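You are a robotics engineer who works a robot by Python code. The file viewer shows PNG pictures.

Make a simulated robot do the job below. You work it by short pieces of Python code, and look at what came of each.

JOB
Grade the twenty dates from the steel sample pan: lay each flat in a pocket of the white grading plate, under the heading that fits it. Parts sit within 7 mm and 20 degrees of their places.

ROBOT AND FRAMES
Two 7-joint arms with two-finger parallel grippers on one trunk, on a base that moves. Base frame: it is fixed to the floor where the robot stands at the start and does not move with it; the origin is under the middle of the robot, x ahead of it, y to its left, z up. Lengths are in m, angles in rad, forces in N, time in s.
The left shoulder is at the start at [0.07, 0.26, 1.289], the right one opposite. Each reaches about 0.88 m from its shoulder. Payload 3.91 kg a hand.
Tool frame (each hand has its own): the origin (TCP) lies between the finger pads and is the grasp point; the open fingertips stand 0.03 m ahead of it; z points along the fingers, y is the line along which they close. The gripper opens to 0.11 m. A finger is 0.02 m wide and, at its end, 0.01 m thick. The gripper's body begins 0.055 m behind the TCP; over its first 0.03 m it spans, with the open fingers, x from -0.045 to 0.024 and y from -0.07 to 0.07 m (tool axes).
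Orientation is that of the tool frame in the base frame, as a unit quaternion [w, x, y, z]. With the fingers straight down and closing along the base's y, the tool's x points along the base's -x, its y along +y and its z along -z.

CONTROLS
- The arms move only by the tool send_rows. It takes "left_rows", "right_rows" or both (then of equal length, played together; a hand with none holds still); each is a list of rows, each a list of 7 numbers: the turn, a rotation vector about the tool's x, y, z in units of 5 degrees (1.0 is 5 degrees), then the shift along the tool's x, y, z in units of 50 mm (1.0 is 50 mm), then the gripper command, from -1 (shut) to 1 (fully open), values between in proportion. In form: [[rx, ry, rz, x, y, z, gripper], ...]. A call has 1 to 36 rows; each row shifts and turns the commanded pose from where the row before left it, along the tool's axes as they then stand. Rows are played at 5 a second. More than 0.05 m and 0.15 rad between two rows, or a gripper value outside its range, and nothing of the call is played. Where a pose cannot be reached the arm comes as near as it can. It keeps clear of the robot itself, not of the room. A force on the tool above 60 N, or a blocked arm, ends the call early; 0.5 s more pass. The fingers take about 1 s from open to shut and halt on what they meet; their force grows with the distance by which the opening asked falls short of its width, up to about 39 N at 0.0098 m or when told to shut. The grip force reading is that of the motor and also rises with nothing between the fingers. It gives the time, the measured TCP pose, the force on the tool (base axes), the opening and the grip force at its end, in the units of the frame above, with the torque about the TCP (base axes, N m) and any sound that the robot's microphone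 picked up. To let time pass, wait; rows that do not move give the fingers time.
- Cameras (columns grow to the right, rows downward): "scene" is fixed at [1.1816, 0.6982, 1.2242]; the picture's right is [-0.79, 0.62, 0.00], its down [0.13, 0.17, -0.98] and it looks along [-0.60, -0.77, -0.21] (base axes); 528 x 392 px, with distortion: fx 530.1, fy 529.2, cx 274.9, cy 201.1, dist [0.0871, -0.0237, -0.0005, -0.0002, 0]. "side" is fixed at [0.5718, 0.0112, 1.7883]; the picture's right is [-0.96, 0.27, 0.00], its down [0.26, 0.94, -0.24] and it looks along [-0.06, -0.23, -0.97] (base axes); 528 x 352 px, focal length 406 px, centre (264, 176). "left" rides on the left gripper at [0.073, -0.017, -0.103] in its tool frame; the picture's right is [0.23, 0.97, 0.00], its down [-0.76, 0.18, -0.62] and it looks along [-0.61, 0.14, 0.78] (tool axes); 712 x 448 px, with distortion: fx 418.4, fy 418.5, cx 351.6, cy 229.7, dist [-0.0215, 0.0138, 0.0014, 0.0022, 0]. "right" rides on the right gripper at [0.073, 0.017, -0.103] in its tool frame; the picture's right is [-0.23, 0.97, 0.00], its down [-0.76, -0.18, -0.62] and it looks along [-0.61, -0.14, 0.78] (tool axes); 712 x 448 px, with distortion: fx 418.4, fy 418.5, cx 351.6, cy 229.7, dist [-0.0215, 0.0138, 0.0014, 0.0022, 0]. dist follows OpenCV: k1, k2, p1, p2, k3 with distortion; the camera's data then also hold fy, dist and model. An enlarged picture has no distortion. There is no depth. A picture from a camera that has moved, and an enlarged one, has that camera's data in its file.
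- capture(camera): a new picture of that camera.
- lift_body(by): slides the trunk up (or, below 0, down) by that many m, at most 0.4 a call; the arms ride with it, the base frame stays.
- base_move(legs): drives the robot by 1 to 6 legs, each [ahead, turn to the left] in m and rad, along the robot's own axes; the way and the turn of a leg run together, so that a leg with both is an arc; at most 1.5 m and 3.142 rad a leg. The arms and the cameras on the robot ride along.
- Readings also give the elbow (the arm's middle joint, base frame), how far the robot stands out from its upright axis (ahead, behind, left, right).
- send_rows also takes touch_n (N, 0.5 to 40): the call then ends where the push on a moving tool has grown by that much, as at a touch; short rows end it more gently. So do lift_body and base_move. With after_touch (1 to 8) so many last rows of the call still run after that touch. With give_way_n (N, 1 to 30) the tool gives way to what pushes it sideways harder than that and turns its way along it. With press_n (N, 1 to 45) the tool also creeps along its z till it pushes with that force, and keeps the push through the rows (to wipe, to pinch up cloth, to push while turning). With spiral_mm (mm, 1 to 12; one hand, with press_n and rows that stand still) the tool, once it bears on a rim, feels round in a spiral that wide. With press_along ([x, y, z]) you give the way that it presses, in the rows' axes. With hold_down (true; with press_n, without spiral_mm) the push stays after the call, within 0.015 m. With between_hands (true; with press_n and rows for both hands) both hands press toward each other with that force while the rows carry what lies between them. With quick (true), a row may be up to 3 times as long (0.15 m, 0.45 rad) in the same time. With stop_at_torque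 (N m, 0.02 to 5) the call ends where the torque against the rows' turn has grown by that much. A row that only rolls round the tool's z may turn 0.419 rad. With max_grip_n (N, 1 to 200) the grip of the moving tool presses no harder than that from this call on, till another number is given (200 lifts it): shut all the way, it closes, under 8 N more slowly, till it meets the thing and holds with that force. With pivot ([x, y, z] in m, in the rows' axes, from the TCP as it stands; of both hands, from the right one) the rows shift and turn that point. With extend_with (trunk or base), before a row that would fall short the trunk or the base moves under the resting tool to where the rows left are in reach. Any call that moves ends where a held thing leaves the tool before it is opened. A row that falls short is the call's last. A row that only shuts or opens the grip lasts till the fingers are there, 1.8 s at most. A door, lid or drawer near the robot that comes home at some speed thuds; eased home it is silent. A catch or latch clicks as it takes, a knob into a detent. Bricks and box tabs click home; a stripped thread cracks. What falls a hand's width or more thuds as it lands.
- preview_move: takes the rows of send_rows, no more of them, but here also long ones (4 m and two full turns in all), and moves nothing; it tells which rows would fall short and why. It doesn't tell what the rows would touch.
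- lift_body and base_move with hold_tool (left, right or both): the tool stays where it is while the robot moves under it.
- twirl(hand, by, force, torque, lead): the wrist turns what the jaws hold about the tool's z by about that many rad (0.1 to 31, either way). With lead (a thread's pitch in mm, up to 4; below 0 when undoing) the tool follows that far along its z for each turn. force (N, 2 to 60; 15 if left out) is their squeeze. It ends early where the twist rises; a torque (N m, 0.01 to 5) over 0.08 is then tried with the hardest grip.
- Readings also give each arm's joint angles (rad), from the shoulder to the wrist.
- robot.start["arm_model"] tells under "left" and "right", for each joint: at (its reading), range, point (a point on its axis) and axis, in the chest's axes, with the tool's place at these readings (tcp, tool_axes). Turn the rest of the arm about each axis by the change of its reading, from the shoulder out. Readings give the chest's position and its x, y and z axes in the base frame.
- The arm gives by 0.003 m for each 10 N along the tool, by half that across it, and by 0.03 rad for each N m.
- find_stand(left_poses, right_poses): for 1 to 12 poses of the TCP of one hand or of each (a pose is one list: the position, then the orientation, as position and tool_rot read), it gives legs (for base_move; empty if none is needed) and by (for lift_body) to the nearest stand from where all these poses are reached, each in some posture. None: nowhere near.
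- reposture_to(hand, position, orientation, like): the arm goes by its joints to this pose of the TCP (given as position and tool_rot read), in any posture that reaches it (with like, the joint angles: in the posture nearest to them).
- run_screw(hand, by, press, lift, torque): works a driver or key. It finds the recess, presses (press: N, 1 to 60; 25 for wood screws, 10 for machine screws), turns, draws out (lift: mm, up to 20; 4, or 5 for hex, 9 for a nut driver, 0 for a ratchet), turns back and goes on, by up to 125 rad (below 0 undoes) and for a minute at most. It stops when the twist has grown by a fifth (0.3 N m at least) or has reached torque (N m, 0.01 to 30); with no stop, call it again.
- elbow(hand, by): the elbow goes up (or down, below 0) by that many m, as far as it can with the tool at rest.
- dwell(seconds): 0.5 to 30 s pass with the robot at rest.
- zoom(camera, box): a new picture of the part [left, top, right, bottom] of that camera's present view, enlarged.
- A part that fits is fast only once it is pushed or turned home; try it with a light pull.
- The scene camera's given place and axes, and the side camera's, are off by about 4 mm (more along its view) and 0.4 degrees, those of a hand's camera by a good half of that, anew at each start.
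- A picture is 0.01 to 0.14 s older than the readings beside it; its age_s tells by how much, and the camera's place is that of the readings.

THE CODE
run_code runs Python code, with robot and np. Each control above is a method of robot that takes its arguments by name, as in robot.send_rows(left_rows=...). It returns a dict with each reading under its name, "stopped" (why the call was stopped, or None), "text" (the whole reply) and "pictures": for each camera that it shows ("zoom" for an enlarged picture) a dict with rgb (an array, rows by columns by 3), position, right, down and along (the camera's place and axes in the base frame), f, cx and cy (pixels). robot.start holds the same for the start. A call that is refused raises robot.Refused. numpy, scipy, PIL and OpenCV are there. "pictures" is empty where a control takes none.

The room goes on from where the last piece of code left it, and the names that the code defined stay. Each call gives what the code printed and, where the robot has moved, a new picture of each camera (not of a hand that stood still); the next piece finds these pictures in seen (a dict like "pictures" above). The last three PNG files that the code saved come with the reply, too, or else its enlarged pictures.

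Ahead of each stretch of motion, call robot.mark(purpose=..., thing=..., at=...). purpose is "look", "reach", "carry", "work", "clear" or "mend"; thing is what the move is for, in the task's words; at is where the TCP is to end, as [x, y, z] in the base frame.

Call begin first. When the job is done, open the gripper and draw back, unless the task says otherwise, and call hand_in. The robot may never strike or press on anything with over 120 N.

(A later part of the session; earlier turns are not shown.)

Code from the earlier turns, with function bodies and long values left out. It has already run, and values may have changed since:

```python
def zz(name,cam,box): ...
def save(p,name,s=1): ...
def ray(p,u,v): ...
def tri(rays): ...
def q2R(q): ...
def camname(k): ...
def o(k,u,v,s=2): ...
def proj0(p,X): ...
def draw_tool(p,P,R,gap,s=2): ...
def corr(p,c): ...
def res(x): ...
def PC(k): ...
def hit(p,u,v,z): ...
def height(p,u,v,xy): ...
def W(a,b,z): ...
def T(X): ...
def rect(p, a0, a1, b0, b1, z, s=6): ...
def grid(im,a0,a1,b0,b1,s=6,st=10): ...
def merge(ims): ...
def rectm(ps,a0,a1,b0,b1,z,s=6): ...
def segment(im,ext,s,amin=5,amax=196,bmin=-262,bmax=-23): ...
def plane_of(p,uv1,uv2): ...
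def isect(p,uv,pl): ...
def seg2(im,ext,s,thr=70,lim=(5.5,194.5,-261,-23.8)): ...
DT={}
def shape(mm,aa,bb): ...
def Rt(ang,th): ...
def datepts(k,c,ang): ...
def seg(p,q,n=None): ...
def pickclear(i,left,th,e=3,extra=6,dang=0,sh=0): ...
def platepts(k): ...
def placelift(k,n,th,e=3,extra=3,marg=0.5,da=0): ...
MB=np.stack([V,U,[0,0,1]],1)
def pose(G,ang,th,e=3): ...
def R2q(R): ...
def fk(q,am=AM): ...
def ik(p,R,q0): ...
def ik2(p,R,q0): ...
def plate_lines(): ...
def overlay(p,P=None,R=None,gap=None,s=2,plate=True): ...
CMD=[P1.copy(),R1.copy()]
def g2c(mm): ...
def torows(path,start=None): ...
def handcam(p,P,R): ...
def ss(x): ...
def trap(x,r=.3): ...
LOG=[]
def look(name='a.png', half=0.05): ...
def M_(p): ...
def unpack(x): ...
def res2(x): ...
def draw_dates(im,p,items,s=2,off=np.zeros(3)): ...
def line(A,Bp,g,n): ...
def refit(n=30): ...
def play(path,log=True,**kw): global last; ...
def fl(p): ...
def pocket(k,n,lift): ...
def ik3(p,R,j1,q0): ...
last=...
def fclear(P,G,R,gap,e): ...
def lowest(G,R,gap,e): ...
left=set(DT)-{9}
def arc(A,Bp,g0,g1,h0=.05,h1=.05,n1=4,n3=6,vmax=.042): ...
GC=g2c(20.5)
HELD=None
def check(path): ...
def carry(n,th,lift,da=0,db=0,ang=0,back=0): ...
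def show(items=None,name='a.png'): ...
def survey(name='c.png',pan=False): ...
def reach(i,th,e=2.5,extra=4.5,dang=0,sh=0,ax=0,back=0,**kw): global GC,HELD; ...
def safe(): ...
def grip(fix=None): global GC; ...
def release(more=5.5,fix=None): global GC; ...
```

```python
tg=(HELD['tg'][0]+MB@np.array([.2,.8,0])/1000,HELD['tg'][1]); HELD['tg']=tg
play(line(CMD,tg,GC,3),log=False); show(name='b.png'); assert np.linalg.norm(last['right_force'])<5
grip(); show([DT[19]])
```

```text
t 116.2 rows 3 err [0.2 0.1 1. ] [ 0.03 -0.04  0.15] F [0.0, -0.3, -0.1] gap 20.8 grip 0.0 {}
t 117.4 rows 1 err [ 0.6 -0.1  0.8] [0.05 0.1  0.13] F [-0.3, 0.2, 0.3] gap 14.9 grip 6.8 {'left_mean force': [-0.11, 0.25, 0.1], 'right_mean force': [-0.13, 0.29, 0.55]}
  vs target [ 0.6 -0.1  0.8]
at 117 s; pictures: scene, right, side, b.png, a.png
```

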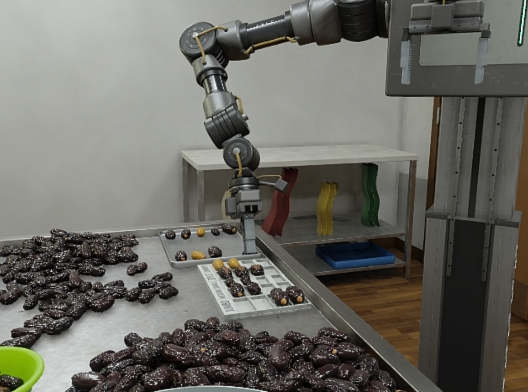

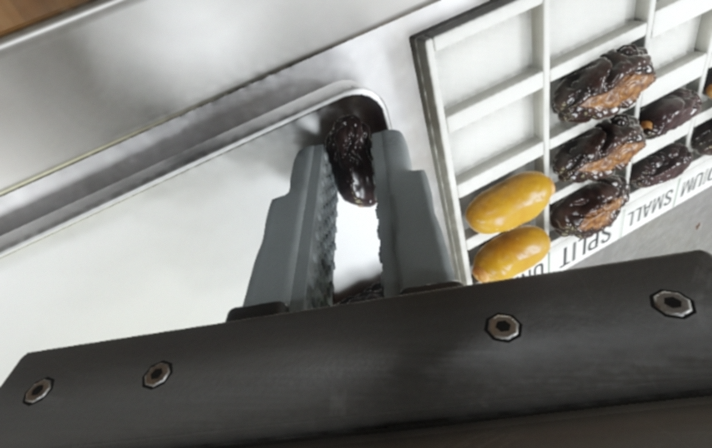

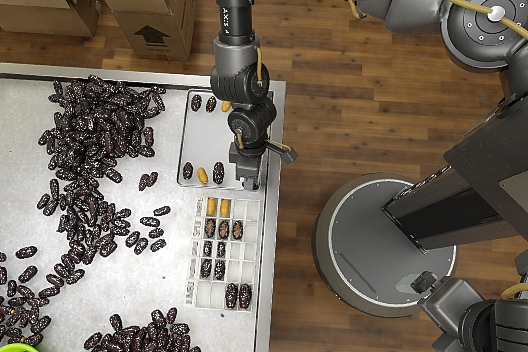

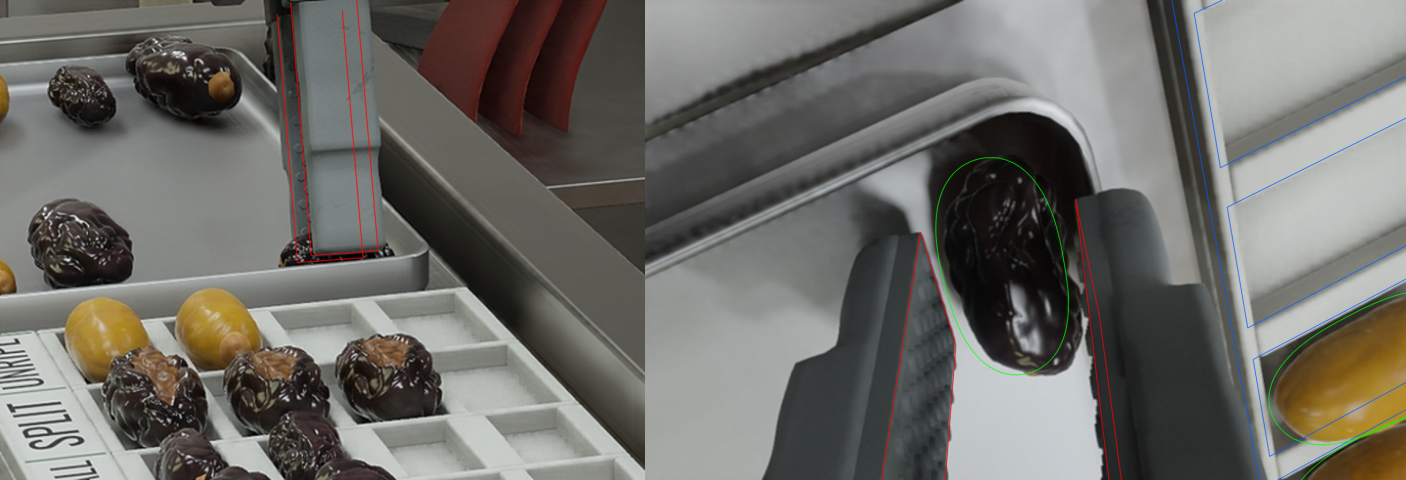

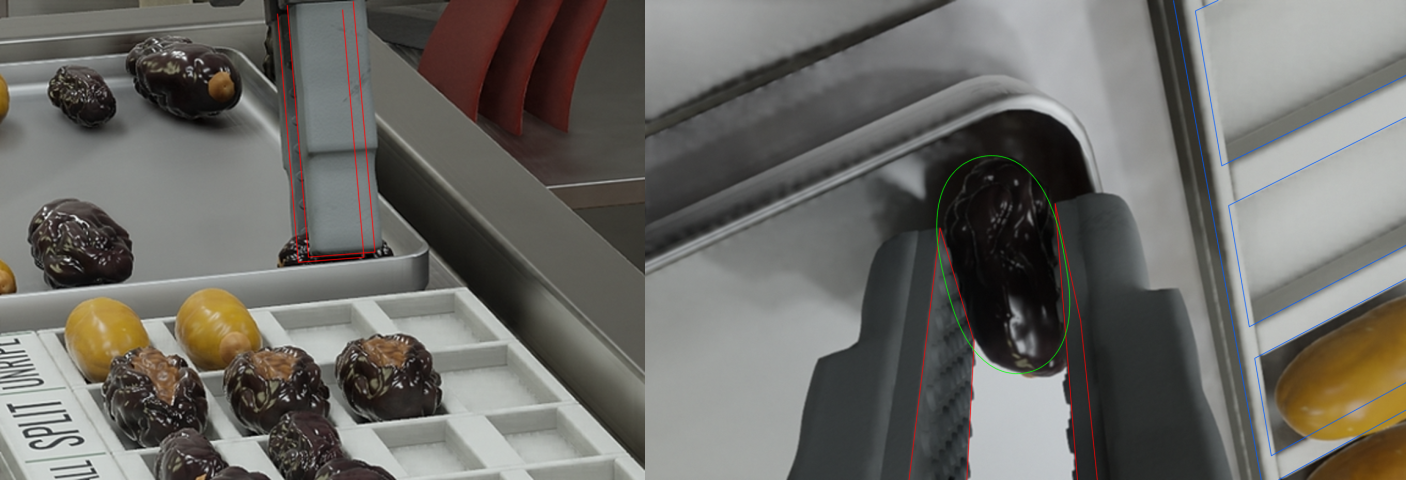

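```python
HELD['e']=-1.4
robot.mark(purpose='carry',thing='small date',at=fl(pose(pocket('S',1,1.5),0,5,-1.4)[0]))
play([(CMD[0]-CMD[1][:,2]*.006,CMD[1],-1)],log=False)
assert last['right_finger_gap']>.0141
carry(1,5,2.0,db=-.3); show([dict(k='S',c=HELD['G'],ang=0)])
```

```text
t 118.1 rows 1 err [-0.9 -0.8  0.9] [0.03 0.12 0.05] F [-0.1, 0.8, -0.1] gap 15.0 grip 7.1 {}
t 123.0 rows 23 err [0.5 0.1 0.3] [ 0.    0.07 -0.07] F [1.2, 0.1, -0.1] gap 14.9 grip 6.8 {}
  q [1.344, 0.695, -2.025, 1.644, -0.969, -0.127, 1.712]
at 123 s; pictures: scene, right, side, a.png
```

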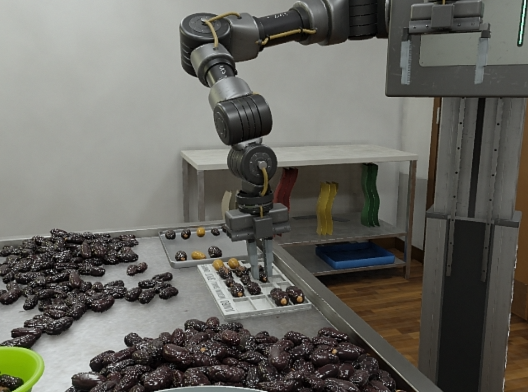

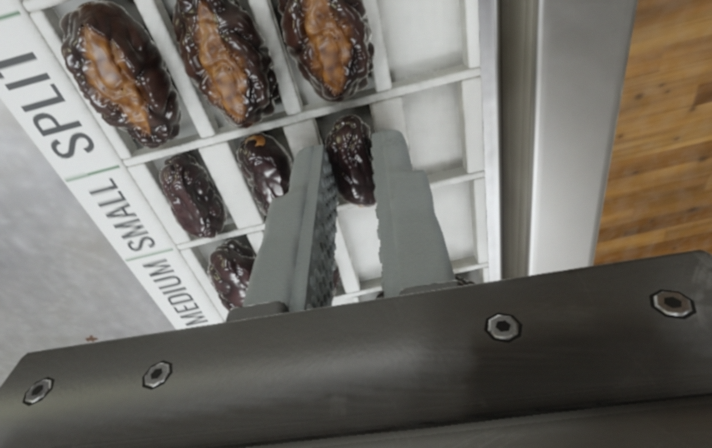

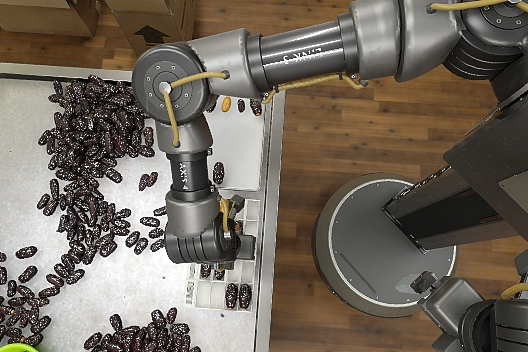

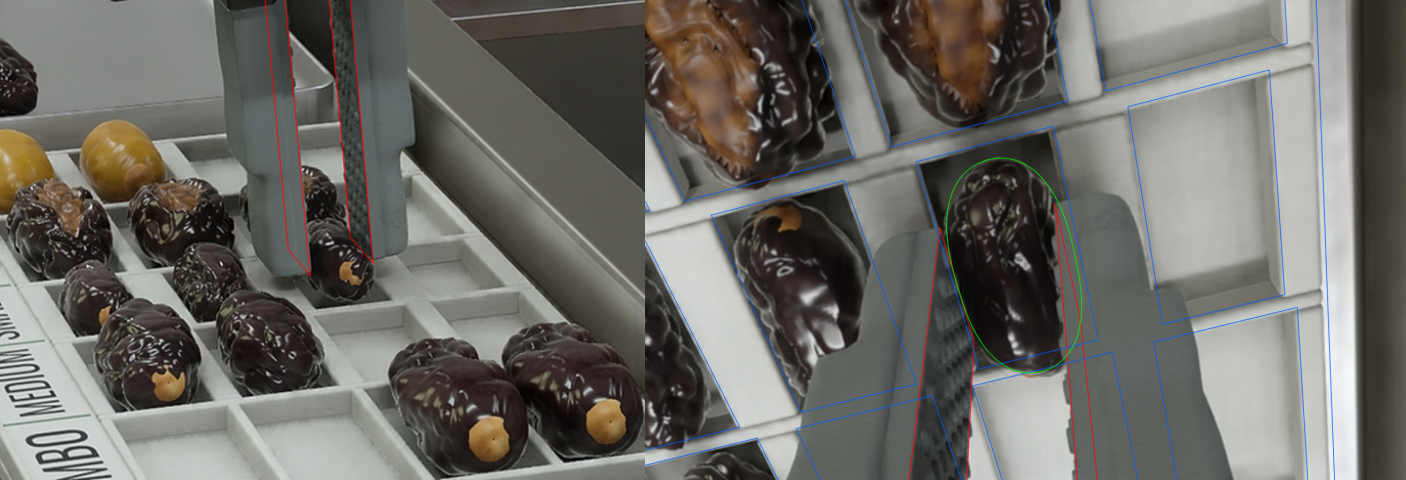

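```python
release(5); show(name='b.png')
reach(1,-11,e=1.0,extra=3.2,sh=-.4); show(); survey();
```

```text
t 124.1 rows 1 err [0.4 0.4 0.5] [ 0.01  0.08 -0.07] F [-0.6, -1.0, -0.3] gap 20.3 grip 0.0 {'left_mean force': [0.0, 0.0, -0.04], 'right_mean force': [0.02, -0.04, -0.04]}
t 128.1 rows 18 err [ 0.6 -0.8 -0.3] [ 0.27 -0.17  0.21] F [0.6, 0.1, 0.2] gap 24.1 grip 0.0 {}
  q [1.203, 1.522, -2.225, 1.909, -0.482, -0.478, 1.1]
at 128 s; pictures: scene, right, side, b.png, a.png, c.png
```

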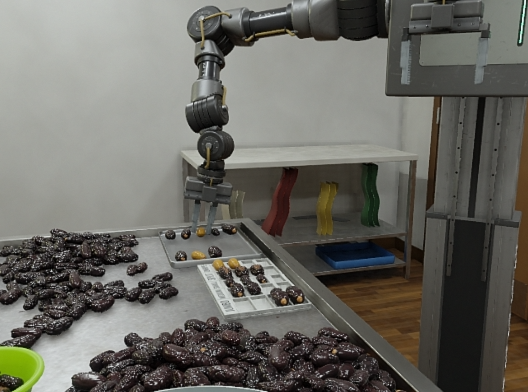

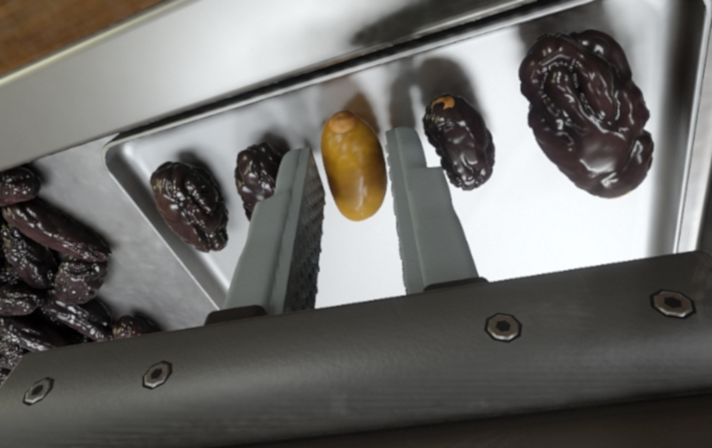

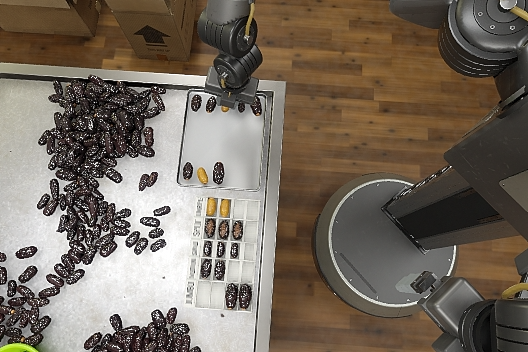

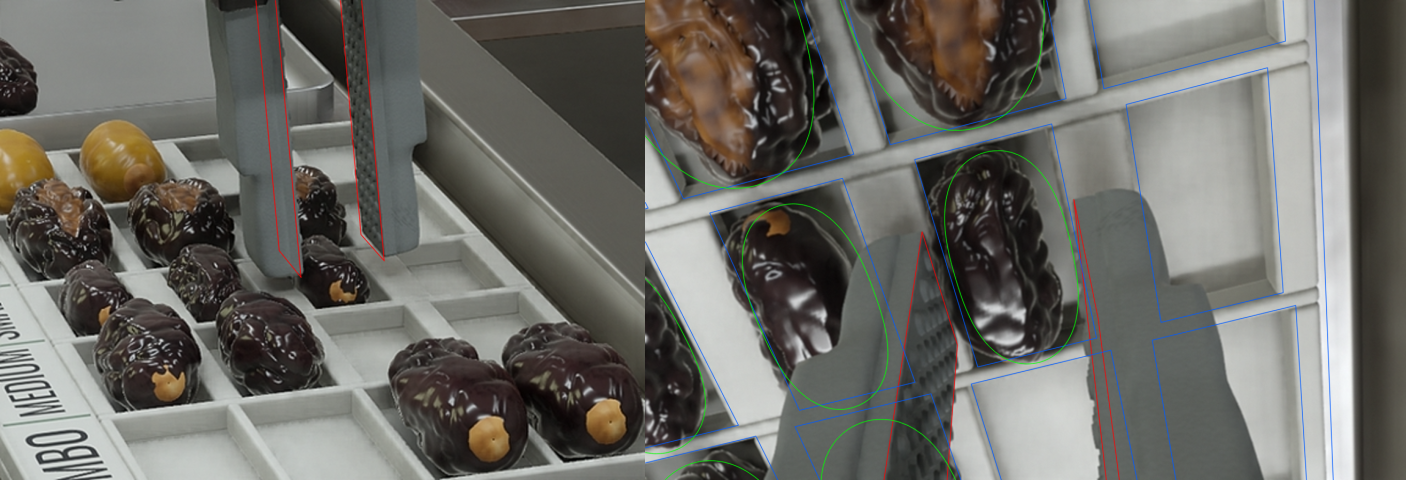

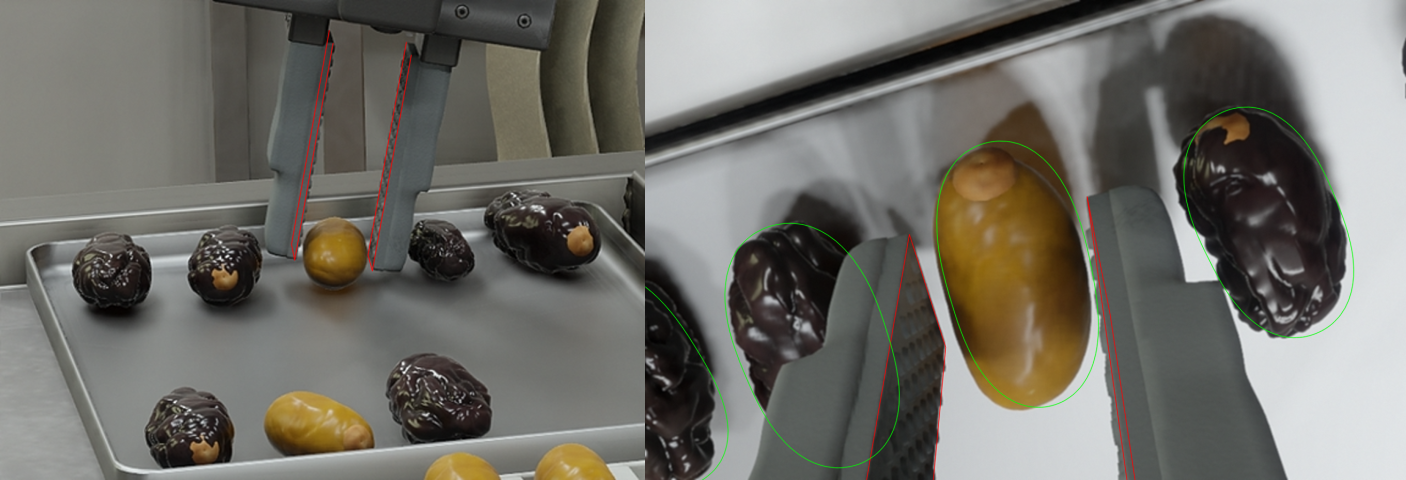

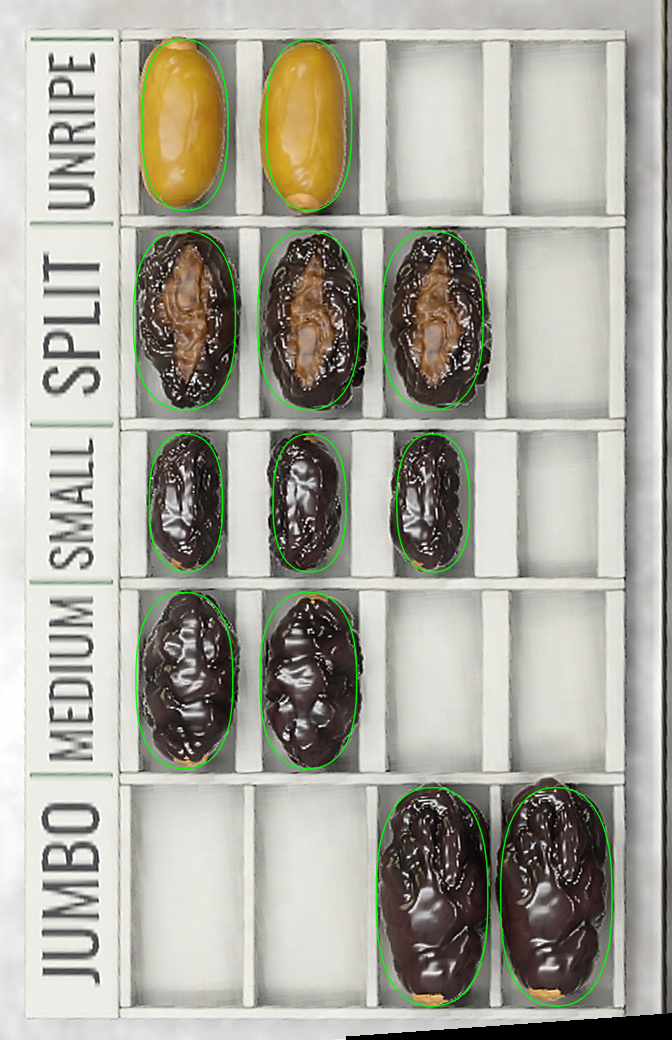

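```python
grip(); carry(1,-15,3.9,db=-.8); safe(); release(4.2); show(name='b.png')
DT[4]['c'][0]+=.5
reach(4,18,e=.3,extra=2.5); show(); survey();
```

```text
t 128.9 rows 1 err [ 1.  -0.1  0.1] [ 0.08 -0.15  0.11] F [0.0, -0.1, 0.6] gap 20.1 grip 9.5 {'left_mean force': [0.08, 0.17, -0.07], 'right_mean force': [0.0, 0.12, 0.19]}
  vs target [ 1.1 -0.1  0. ]
t 132.2 rows 15 err [ 0.6 -0.4  1.6] [ 0.01 -0.05  0.11] F [0.2, 0.4, -0.2] gap 20.0 grip 8.6 {}
  q [1.227, 0.855, -2.011, 2.009, -1.094, -0.737, 1.901]
t 132.8 rows 1 err [ 0.7 -0.4  1.4] [ 0.02 -0.04  0.11] F [0.2, 0.1, -0.4] gap 23.8 grip 0.0 {'left_mean force': [0.01, 0.32, 0.23], 'right_mean force': [-0.04, 0.09, -0.18]}
t 136.1 rows 15 err [ 0.4 -0.7  1.8] [ 0.11 -0.06 -0.05] F [1.4, 0.6, -0.2] gap 19.7 grip 0.0 {}
  q [1.18, 1.389, -2.08, 1.634, -0.892, 0.112, 0.815]
at 136 s; pictures: scene, right, side, b.png, a.png, c.png
```

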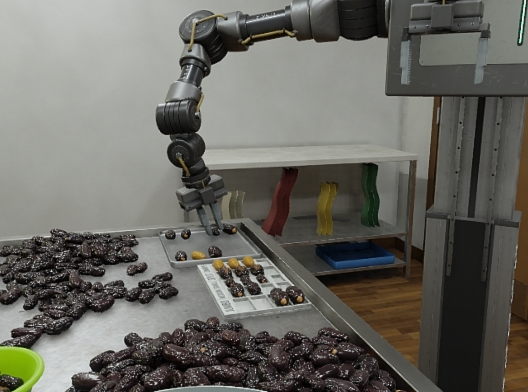

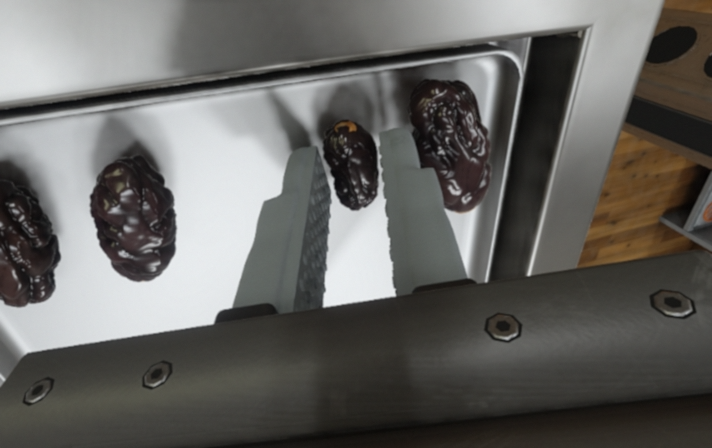

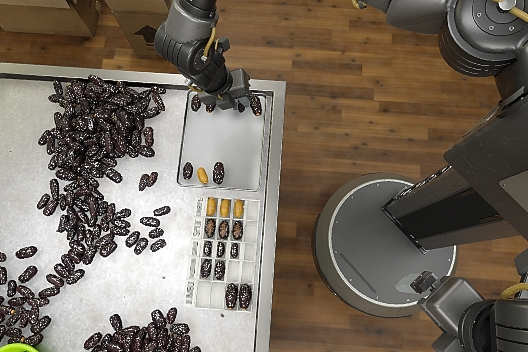

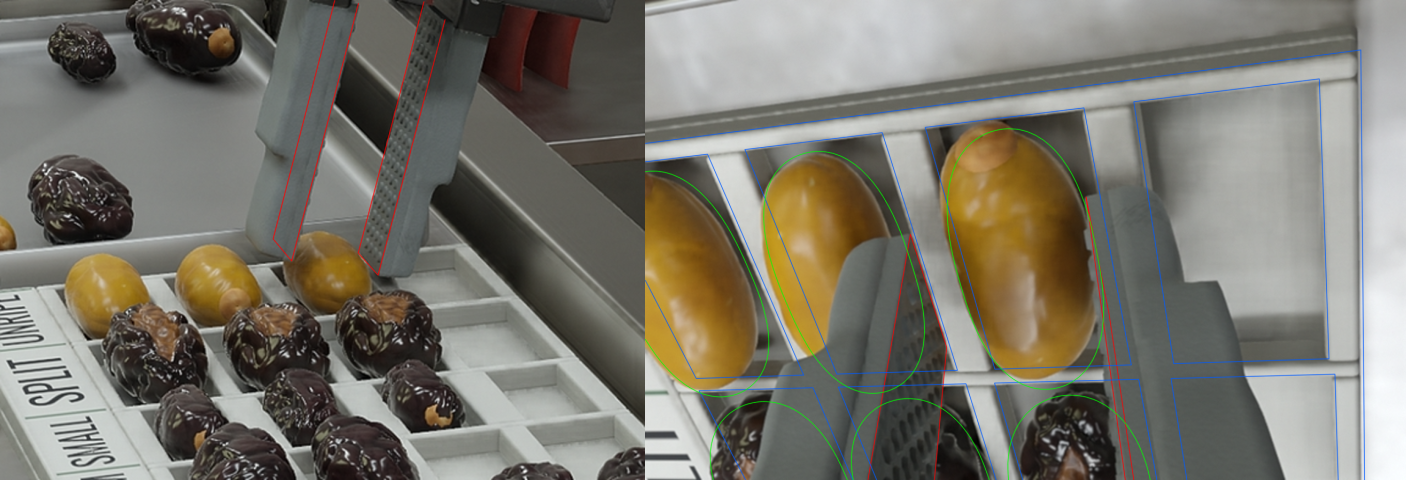

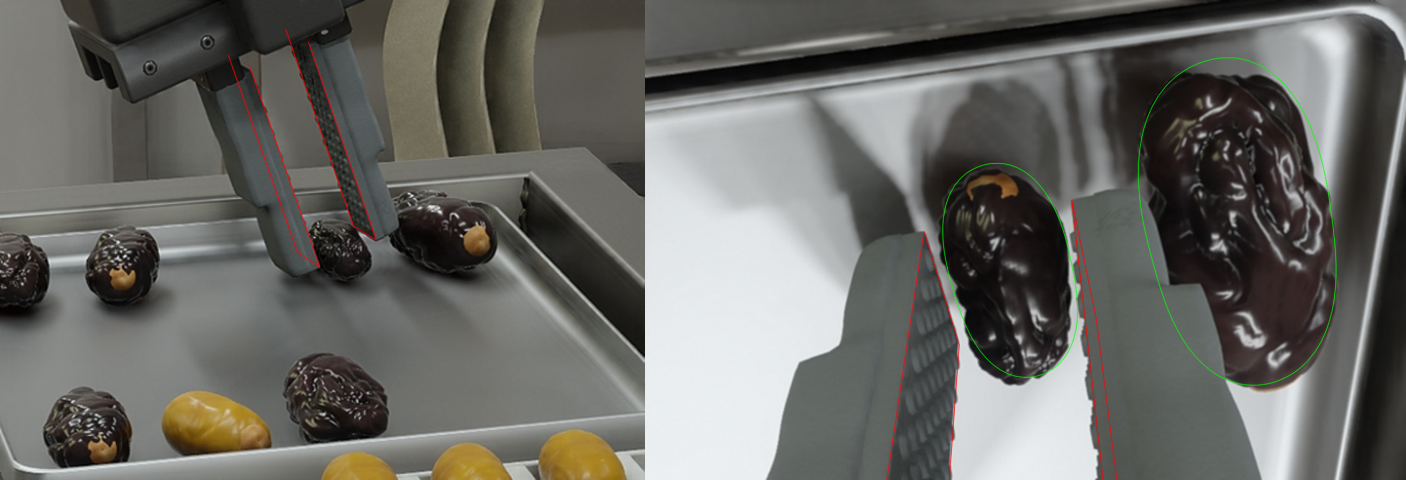

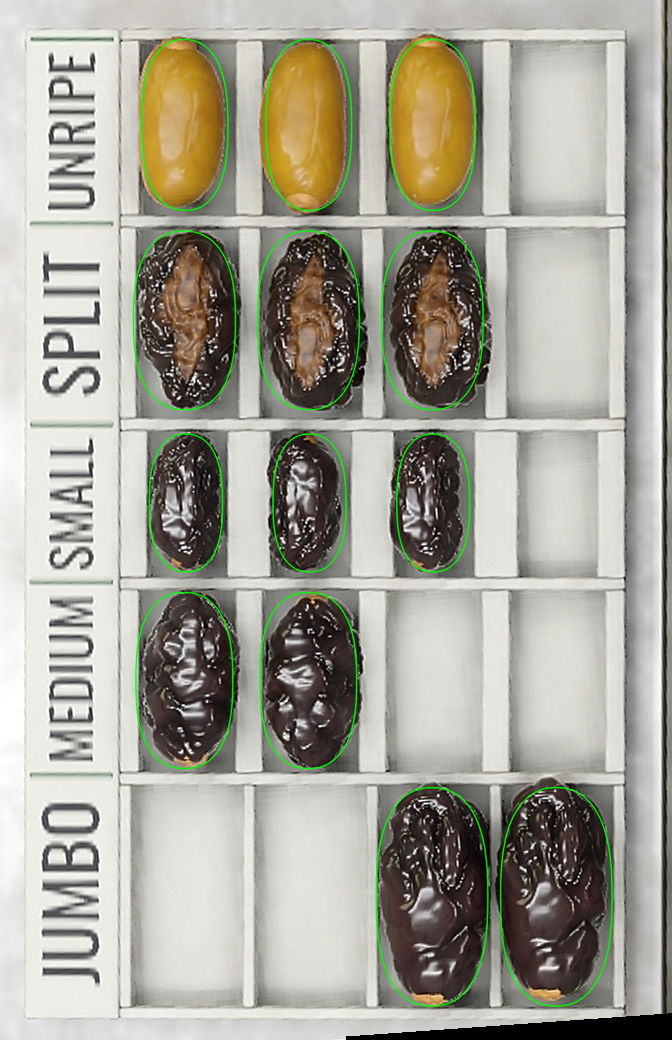

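```python
grip([0,.4,-.9]); HELD['e']=-.2; carry(0,2,1.8,db=-.5,da=-.3); safe(); release(4.8); show(name='b.png')
reach(0,17,e=2,extra=3.2); show(); survey();
```

```text
t 136.9 rows 2 err [ 0.3 -0.3  1.9] [ 0.15 -0.11 -0.07] F [1.0, -0.3, 0.5] gap 15.6 grip 7.5 {}
  vs target [0.3 0.1 1.1]
t 140.8 rows 18 err [ 0.2 -0.3  1.5] [ 0.06 -0.07  0.3 ] F [-0.8, 0.1, 0.4] gap 15.6 grip 6.7 {}
  q [1.26, 0.691, -1.908, 1.756, -1.068, -0.298, 1.803]
t 141.4 rows 1 err [ 0.3 -0.4  1.2] [ 0.08 -0.04 -0.22] F [0.9, -0.7, 1.0] gap 20.5 grip 0.1 {'left_mean force': [0.03, 0.16, -0.22], 'right_mean force': [-0.24, 0.24, -0.14]}
t 145.3 rows 18 err [-0.  -0.9  1.3] [ 0.06 -0.03  0.03] F [-0.8, -0.5, -0.2] gap 31.3 grip 0.1 {}
  q [1.141, 1.435, -2.061, 1.798, -0.887, -0.024, 0.799]
at 145 s; pictures: scene, right, side, b.png, a.png, c.png
```

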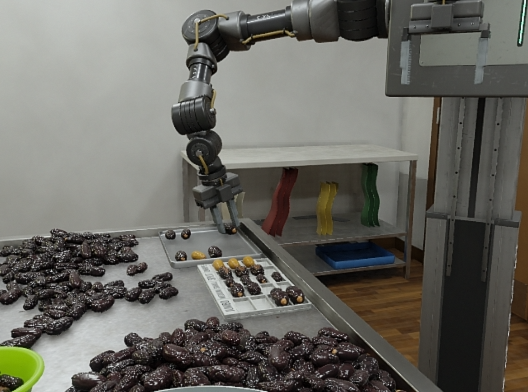

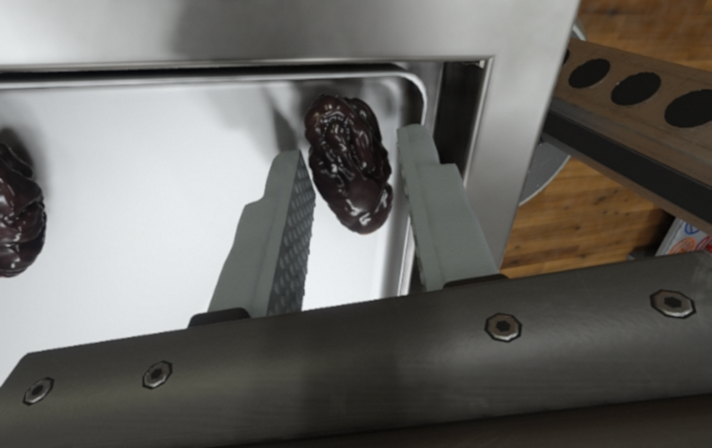

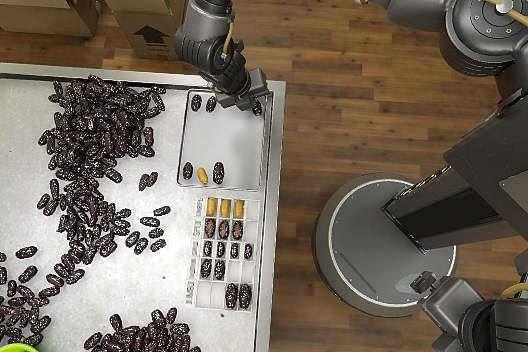

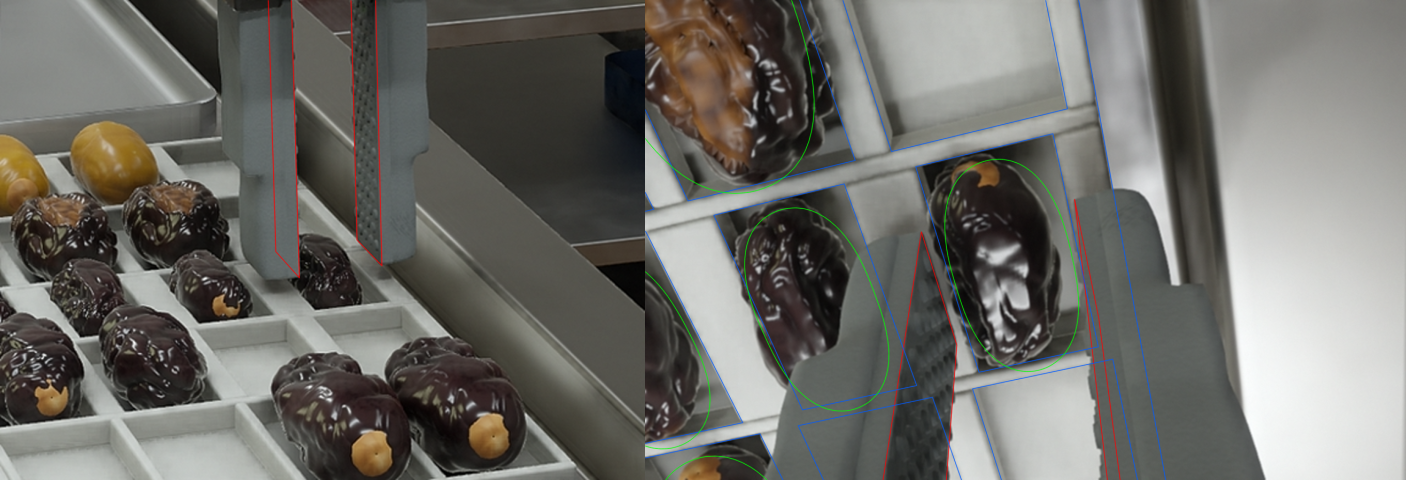

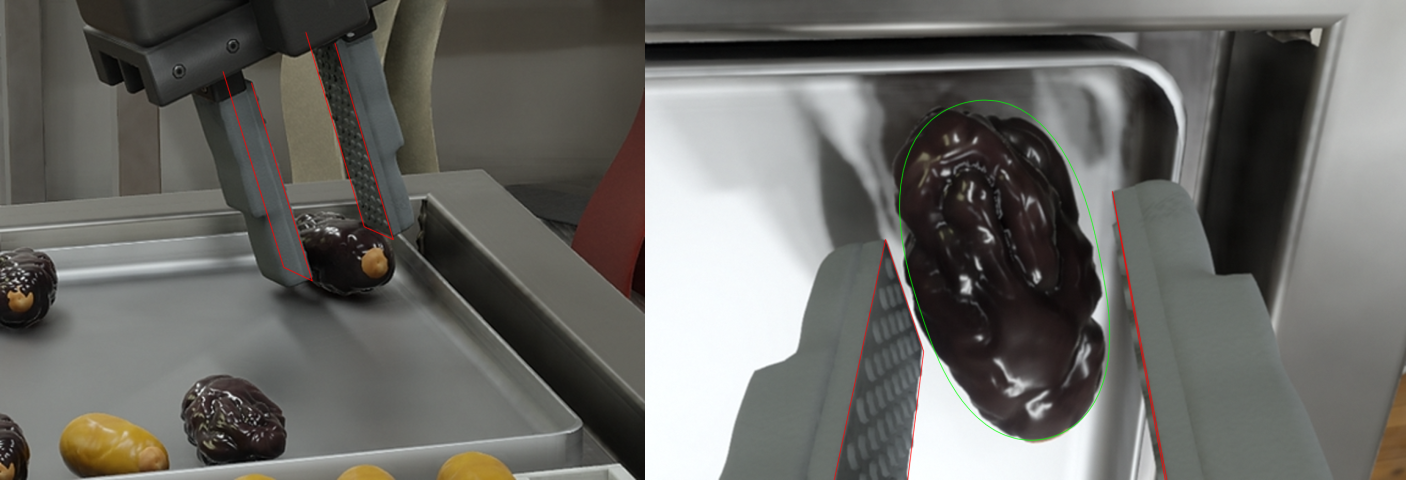

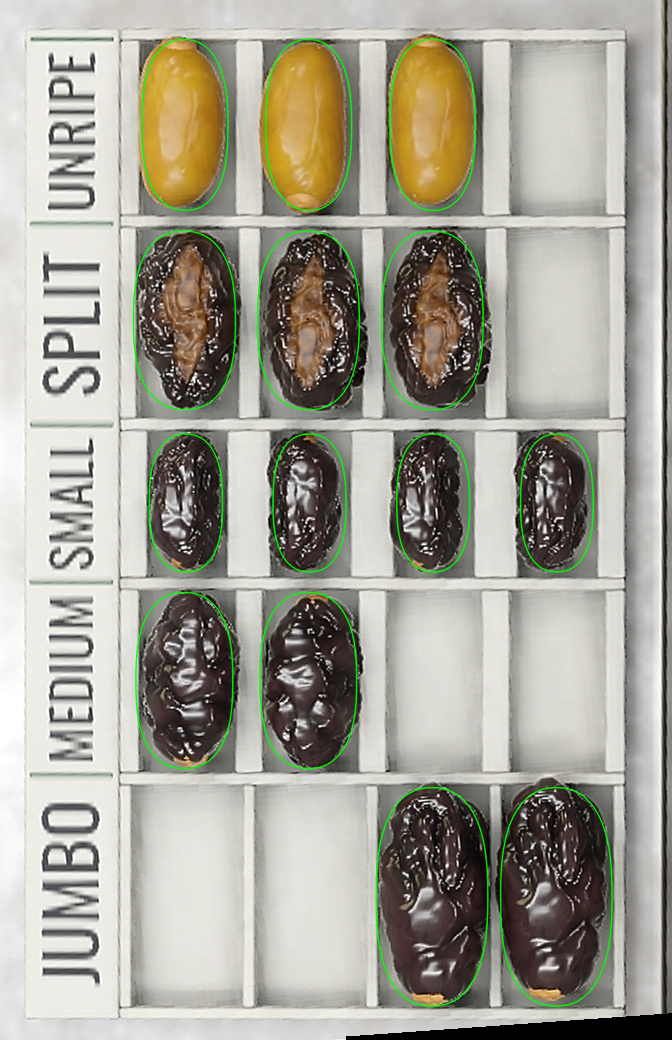

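```python
del LOG[:-4]; refit.__defaults__=(8,); refit()
grip([.3,.8,-.8]); HELD['e']=1.6; carry(2,22,5.0,db=-.3); safe(); release(5.3); show(name='b.png')
reach(3,-18,e=1.3,extra=3); show(); survey();
for ax in (0,3,5):
    sv=DT[15]['c'].copy(); DT[15]['c']=sv+Rt(DT[15]['ang'],0)[:,0]*ax
    for dang in (0,4): print(ax,dang,[(th,round(pickclear(15,left,th,e=1.3,extra=2.5,dang=dang),1).item()) for th in (-12,-9,-6,-3,0,3,6,9)])
    DT[15]['c']=sv
```

```text
t 146.9 rows 2 err [-0.6  0.3  0.2] [0.11 0.1  0.01] F [-0.3, -0.3, 0.4] gap 22.9 grip 6.8 {}
  vs target [0.1 0.5 0.8]
t 151.7 rows 22 err [ 0.4 -0.  -0.1] [ 0.13 -0.15 -0.1 ] F [0.4, 0.6, -0.6] gap 22.9 grip 7.5 {}
  q [1.288, 0.358, -1.967, 0.815, -1.124, 0.497, 1.304]
t 152.5 rows 1 err [ 0.1  0.3 -0.2] [ 0.16 -0.06 -0.05] F [-0.3, 0.2, 0.4] gap 27.8 grip 0.0 {'left_mean force': [-0.1, -0.14, 0.36], 'right_mean force': [0.06, -0.21, -0.07]}
t 157.2 rows 22 err [ 0.3 -0.5  0.9] [-0.04  0.21 -0.06] F [0.0, -0.3, -0.5] gap 27.8 grip 0.0 {}
  q [1.035, 1.494, -2.032, 1.873, -0.471, -0.578, 1.136]
0 0 [(-12, 2.1), (-9, 1.2), (-6, 0.5), (-3, 0.0), (0, -0.3), (3, -0.4), (6, -0.5), (9, -0.6)]
0 4 [(-12, 2.3), (-9, 1.4), (-6, 0.7), (-3, 0.2), (0, -0.0), (3, -0.2), (6, -0.2), (9, -0.4)]
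3 0 [(-12, 2.9), (-9, 2.1), (-6, 1.5), (-3, 1.1), (0, 0.8), (3, 0.7), (6, 0.6), (9, 0.5)]
3 4 [(-12, 3.0), (-9, 2.2), (-6, 1.6), (-3, 1.1), (0, 0.9), (3, 0.7), (6, 0.7), (9, 0.6)]
5 0 [(-12, 3.5), (-9, 2.7), (-6, 2.1), (-3, 1.7), (0, 1.4), (3, 1.3), (6, 1.2), (9, 1.1)]
5 4 [(-12, 3.6), (-9, 2.8), (-6, 2.2), (-3, 1.7), (0, 1.5), (3, 1.4), (6, 1.3), (9, 1.1)]
at 157 s; pictures: scene, right, side, b.png, a.png, c.png
```

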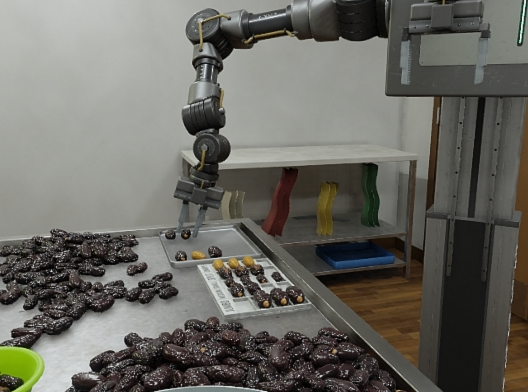

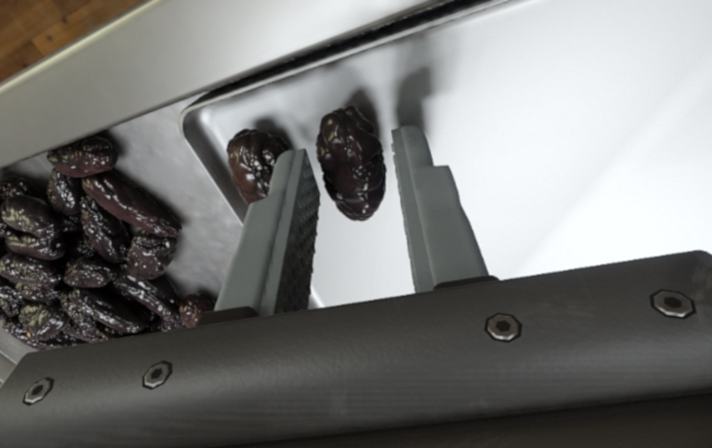

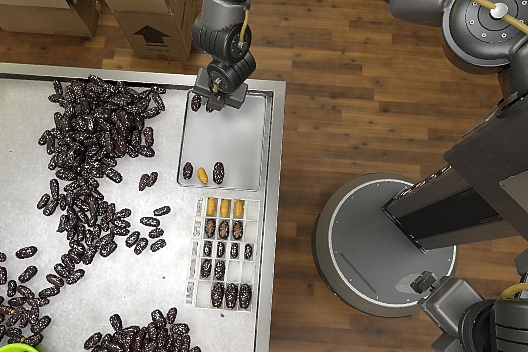

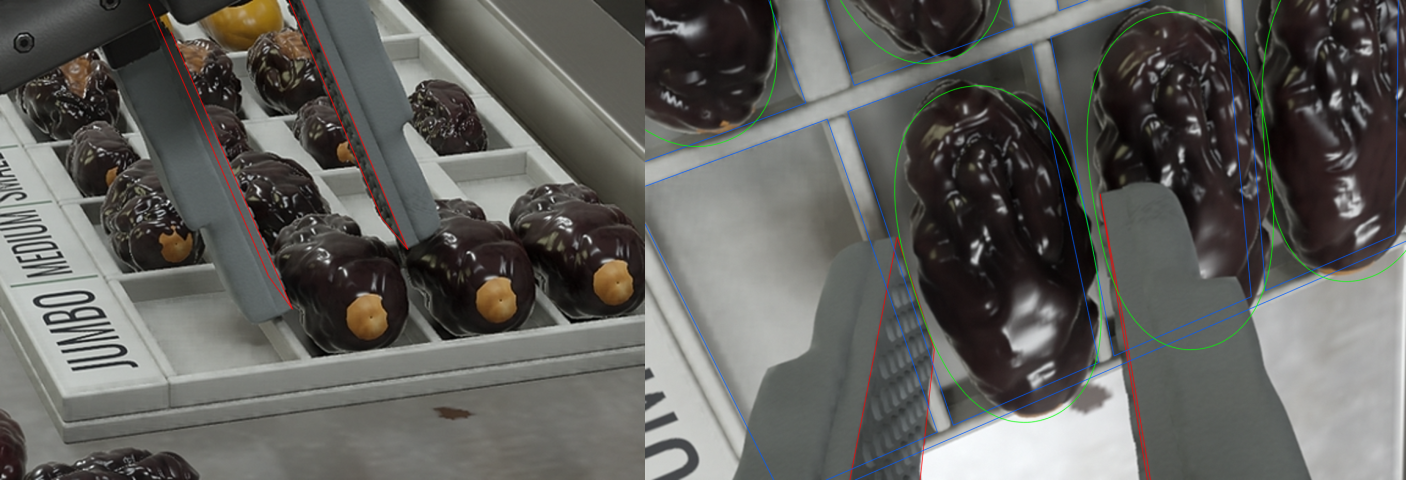

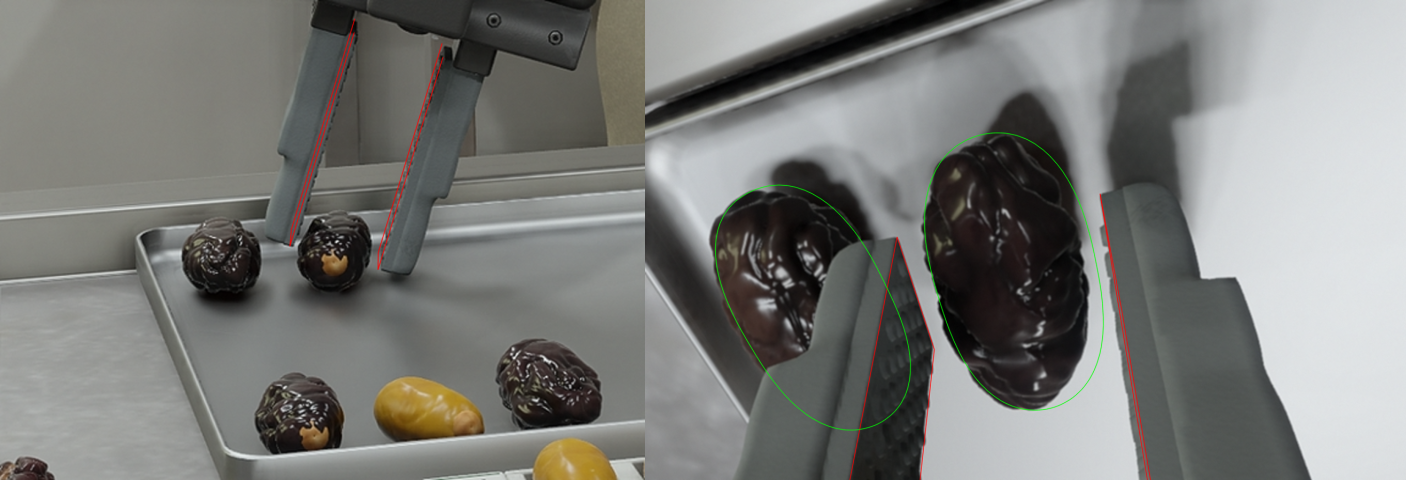

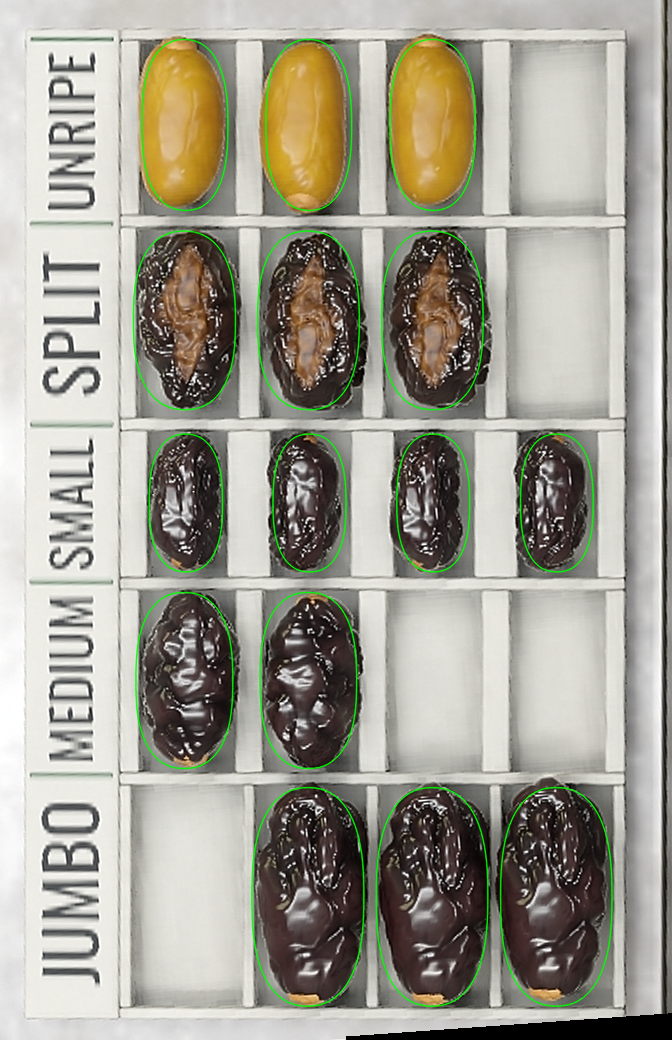

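```python
grip(); HELD['e']=.7; carry(1,-18,4.2,da=.3); safe(); release(5.5); show(name='b.png')
reach(2,-19,e=1.7,extra=2.6); show(); survey();
```

```text
t 158.3 rows 1 err [ 0.4 -0.4  0.4] [-0.02  0.19 -0.04] F [-0.1, -0.2, 0.4] gap 19.4 grip 9.2 {'left_mean force': [0.04, 0.21, -0.35], 'right_mean force': [0.08, -0.29, 0.06]}
  vs target [ 0.4 -0.5  0.6]
t 162.5 rows 20 err [0.4 0.  1.2] [-0.1   0.05 -0.26] F [1.5, -0.2, -0.4] gap 19.5 grip 8.1 {}
  q [1.326, 0.469, -2.047, 1.712, -1.169, -0.572, 2.07]
t 163.3 rows 1 err [-0.2  0.2  0.6] [-0.09  0.05 -0.23] F [-0.7, 0.1, 0.1] gap 25.2 grip 0.0 {'left_mean force': [0.16, -0.2, 0.05], 'right_mean force': [-0.26, 0.04, 0.06]}
t 167.5 rows 20 err [-0.2  0.5  1. ] [0.18 0.1  0.25] F [-0.4, 0.1, 1.2] gap 27.9 grip 0.4 {}
  q [1.173, 1.484, -2.171, 1.763, -0.391, -0.468, 0.944]
at 168 s; pictures: scene, right, side, b.png, a.png, c.png
```

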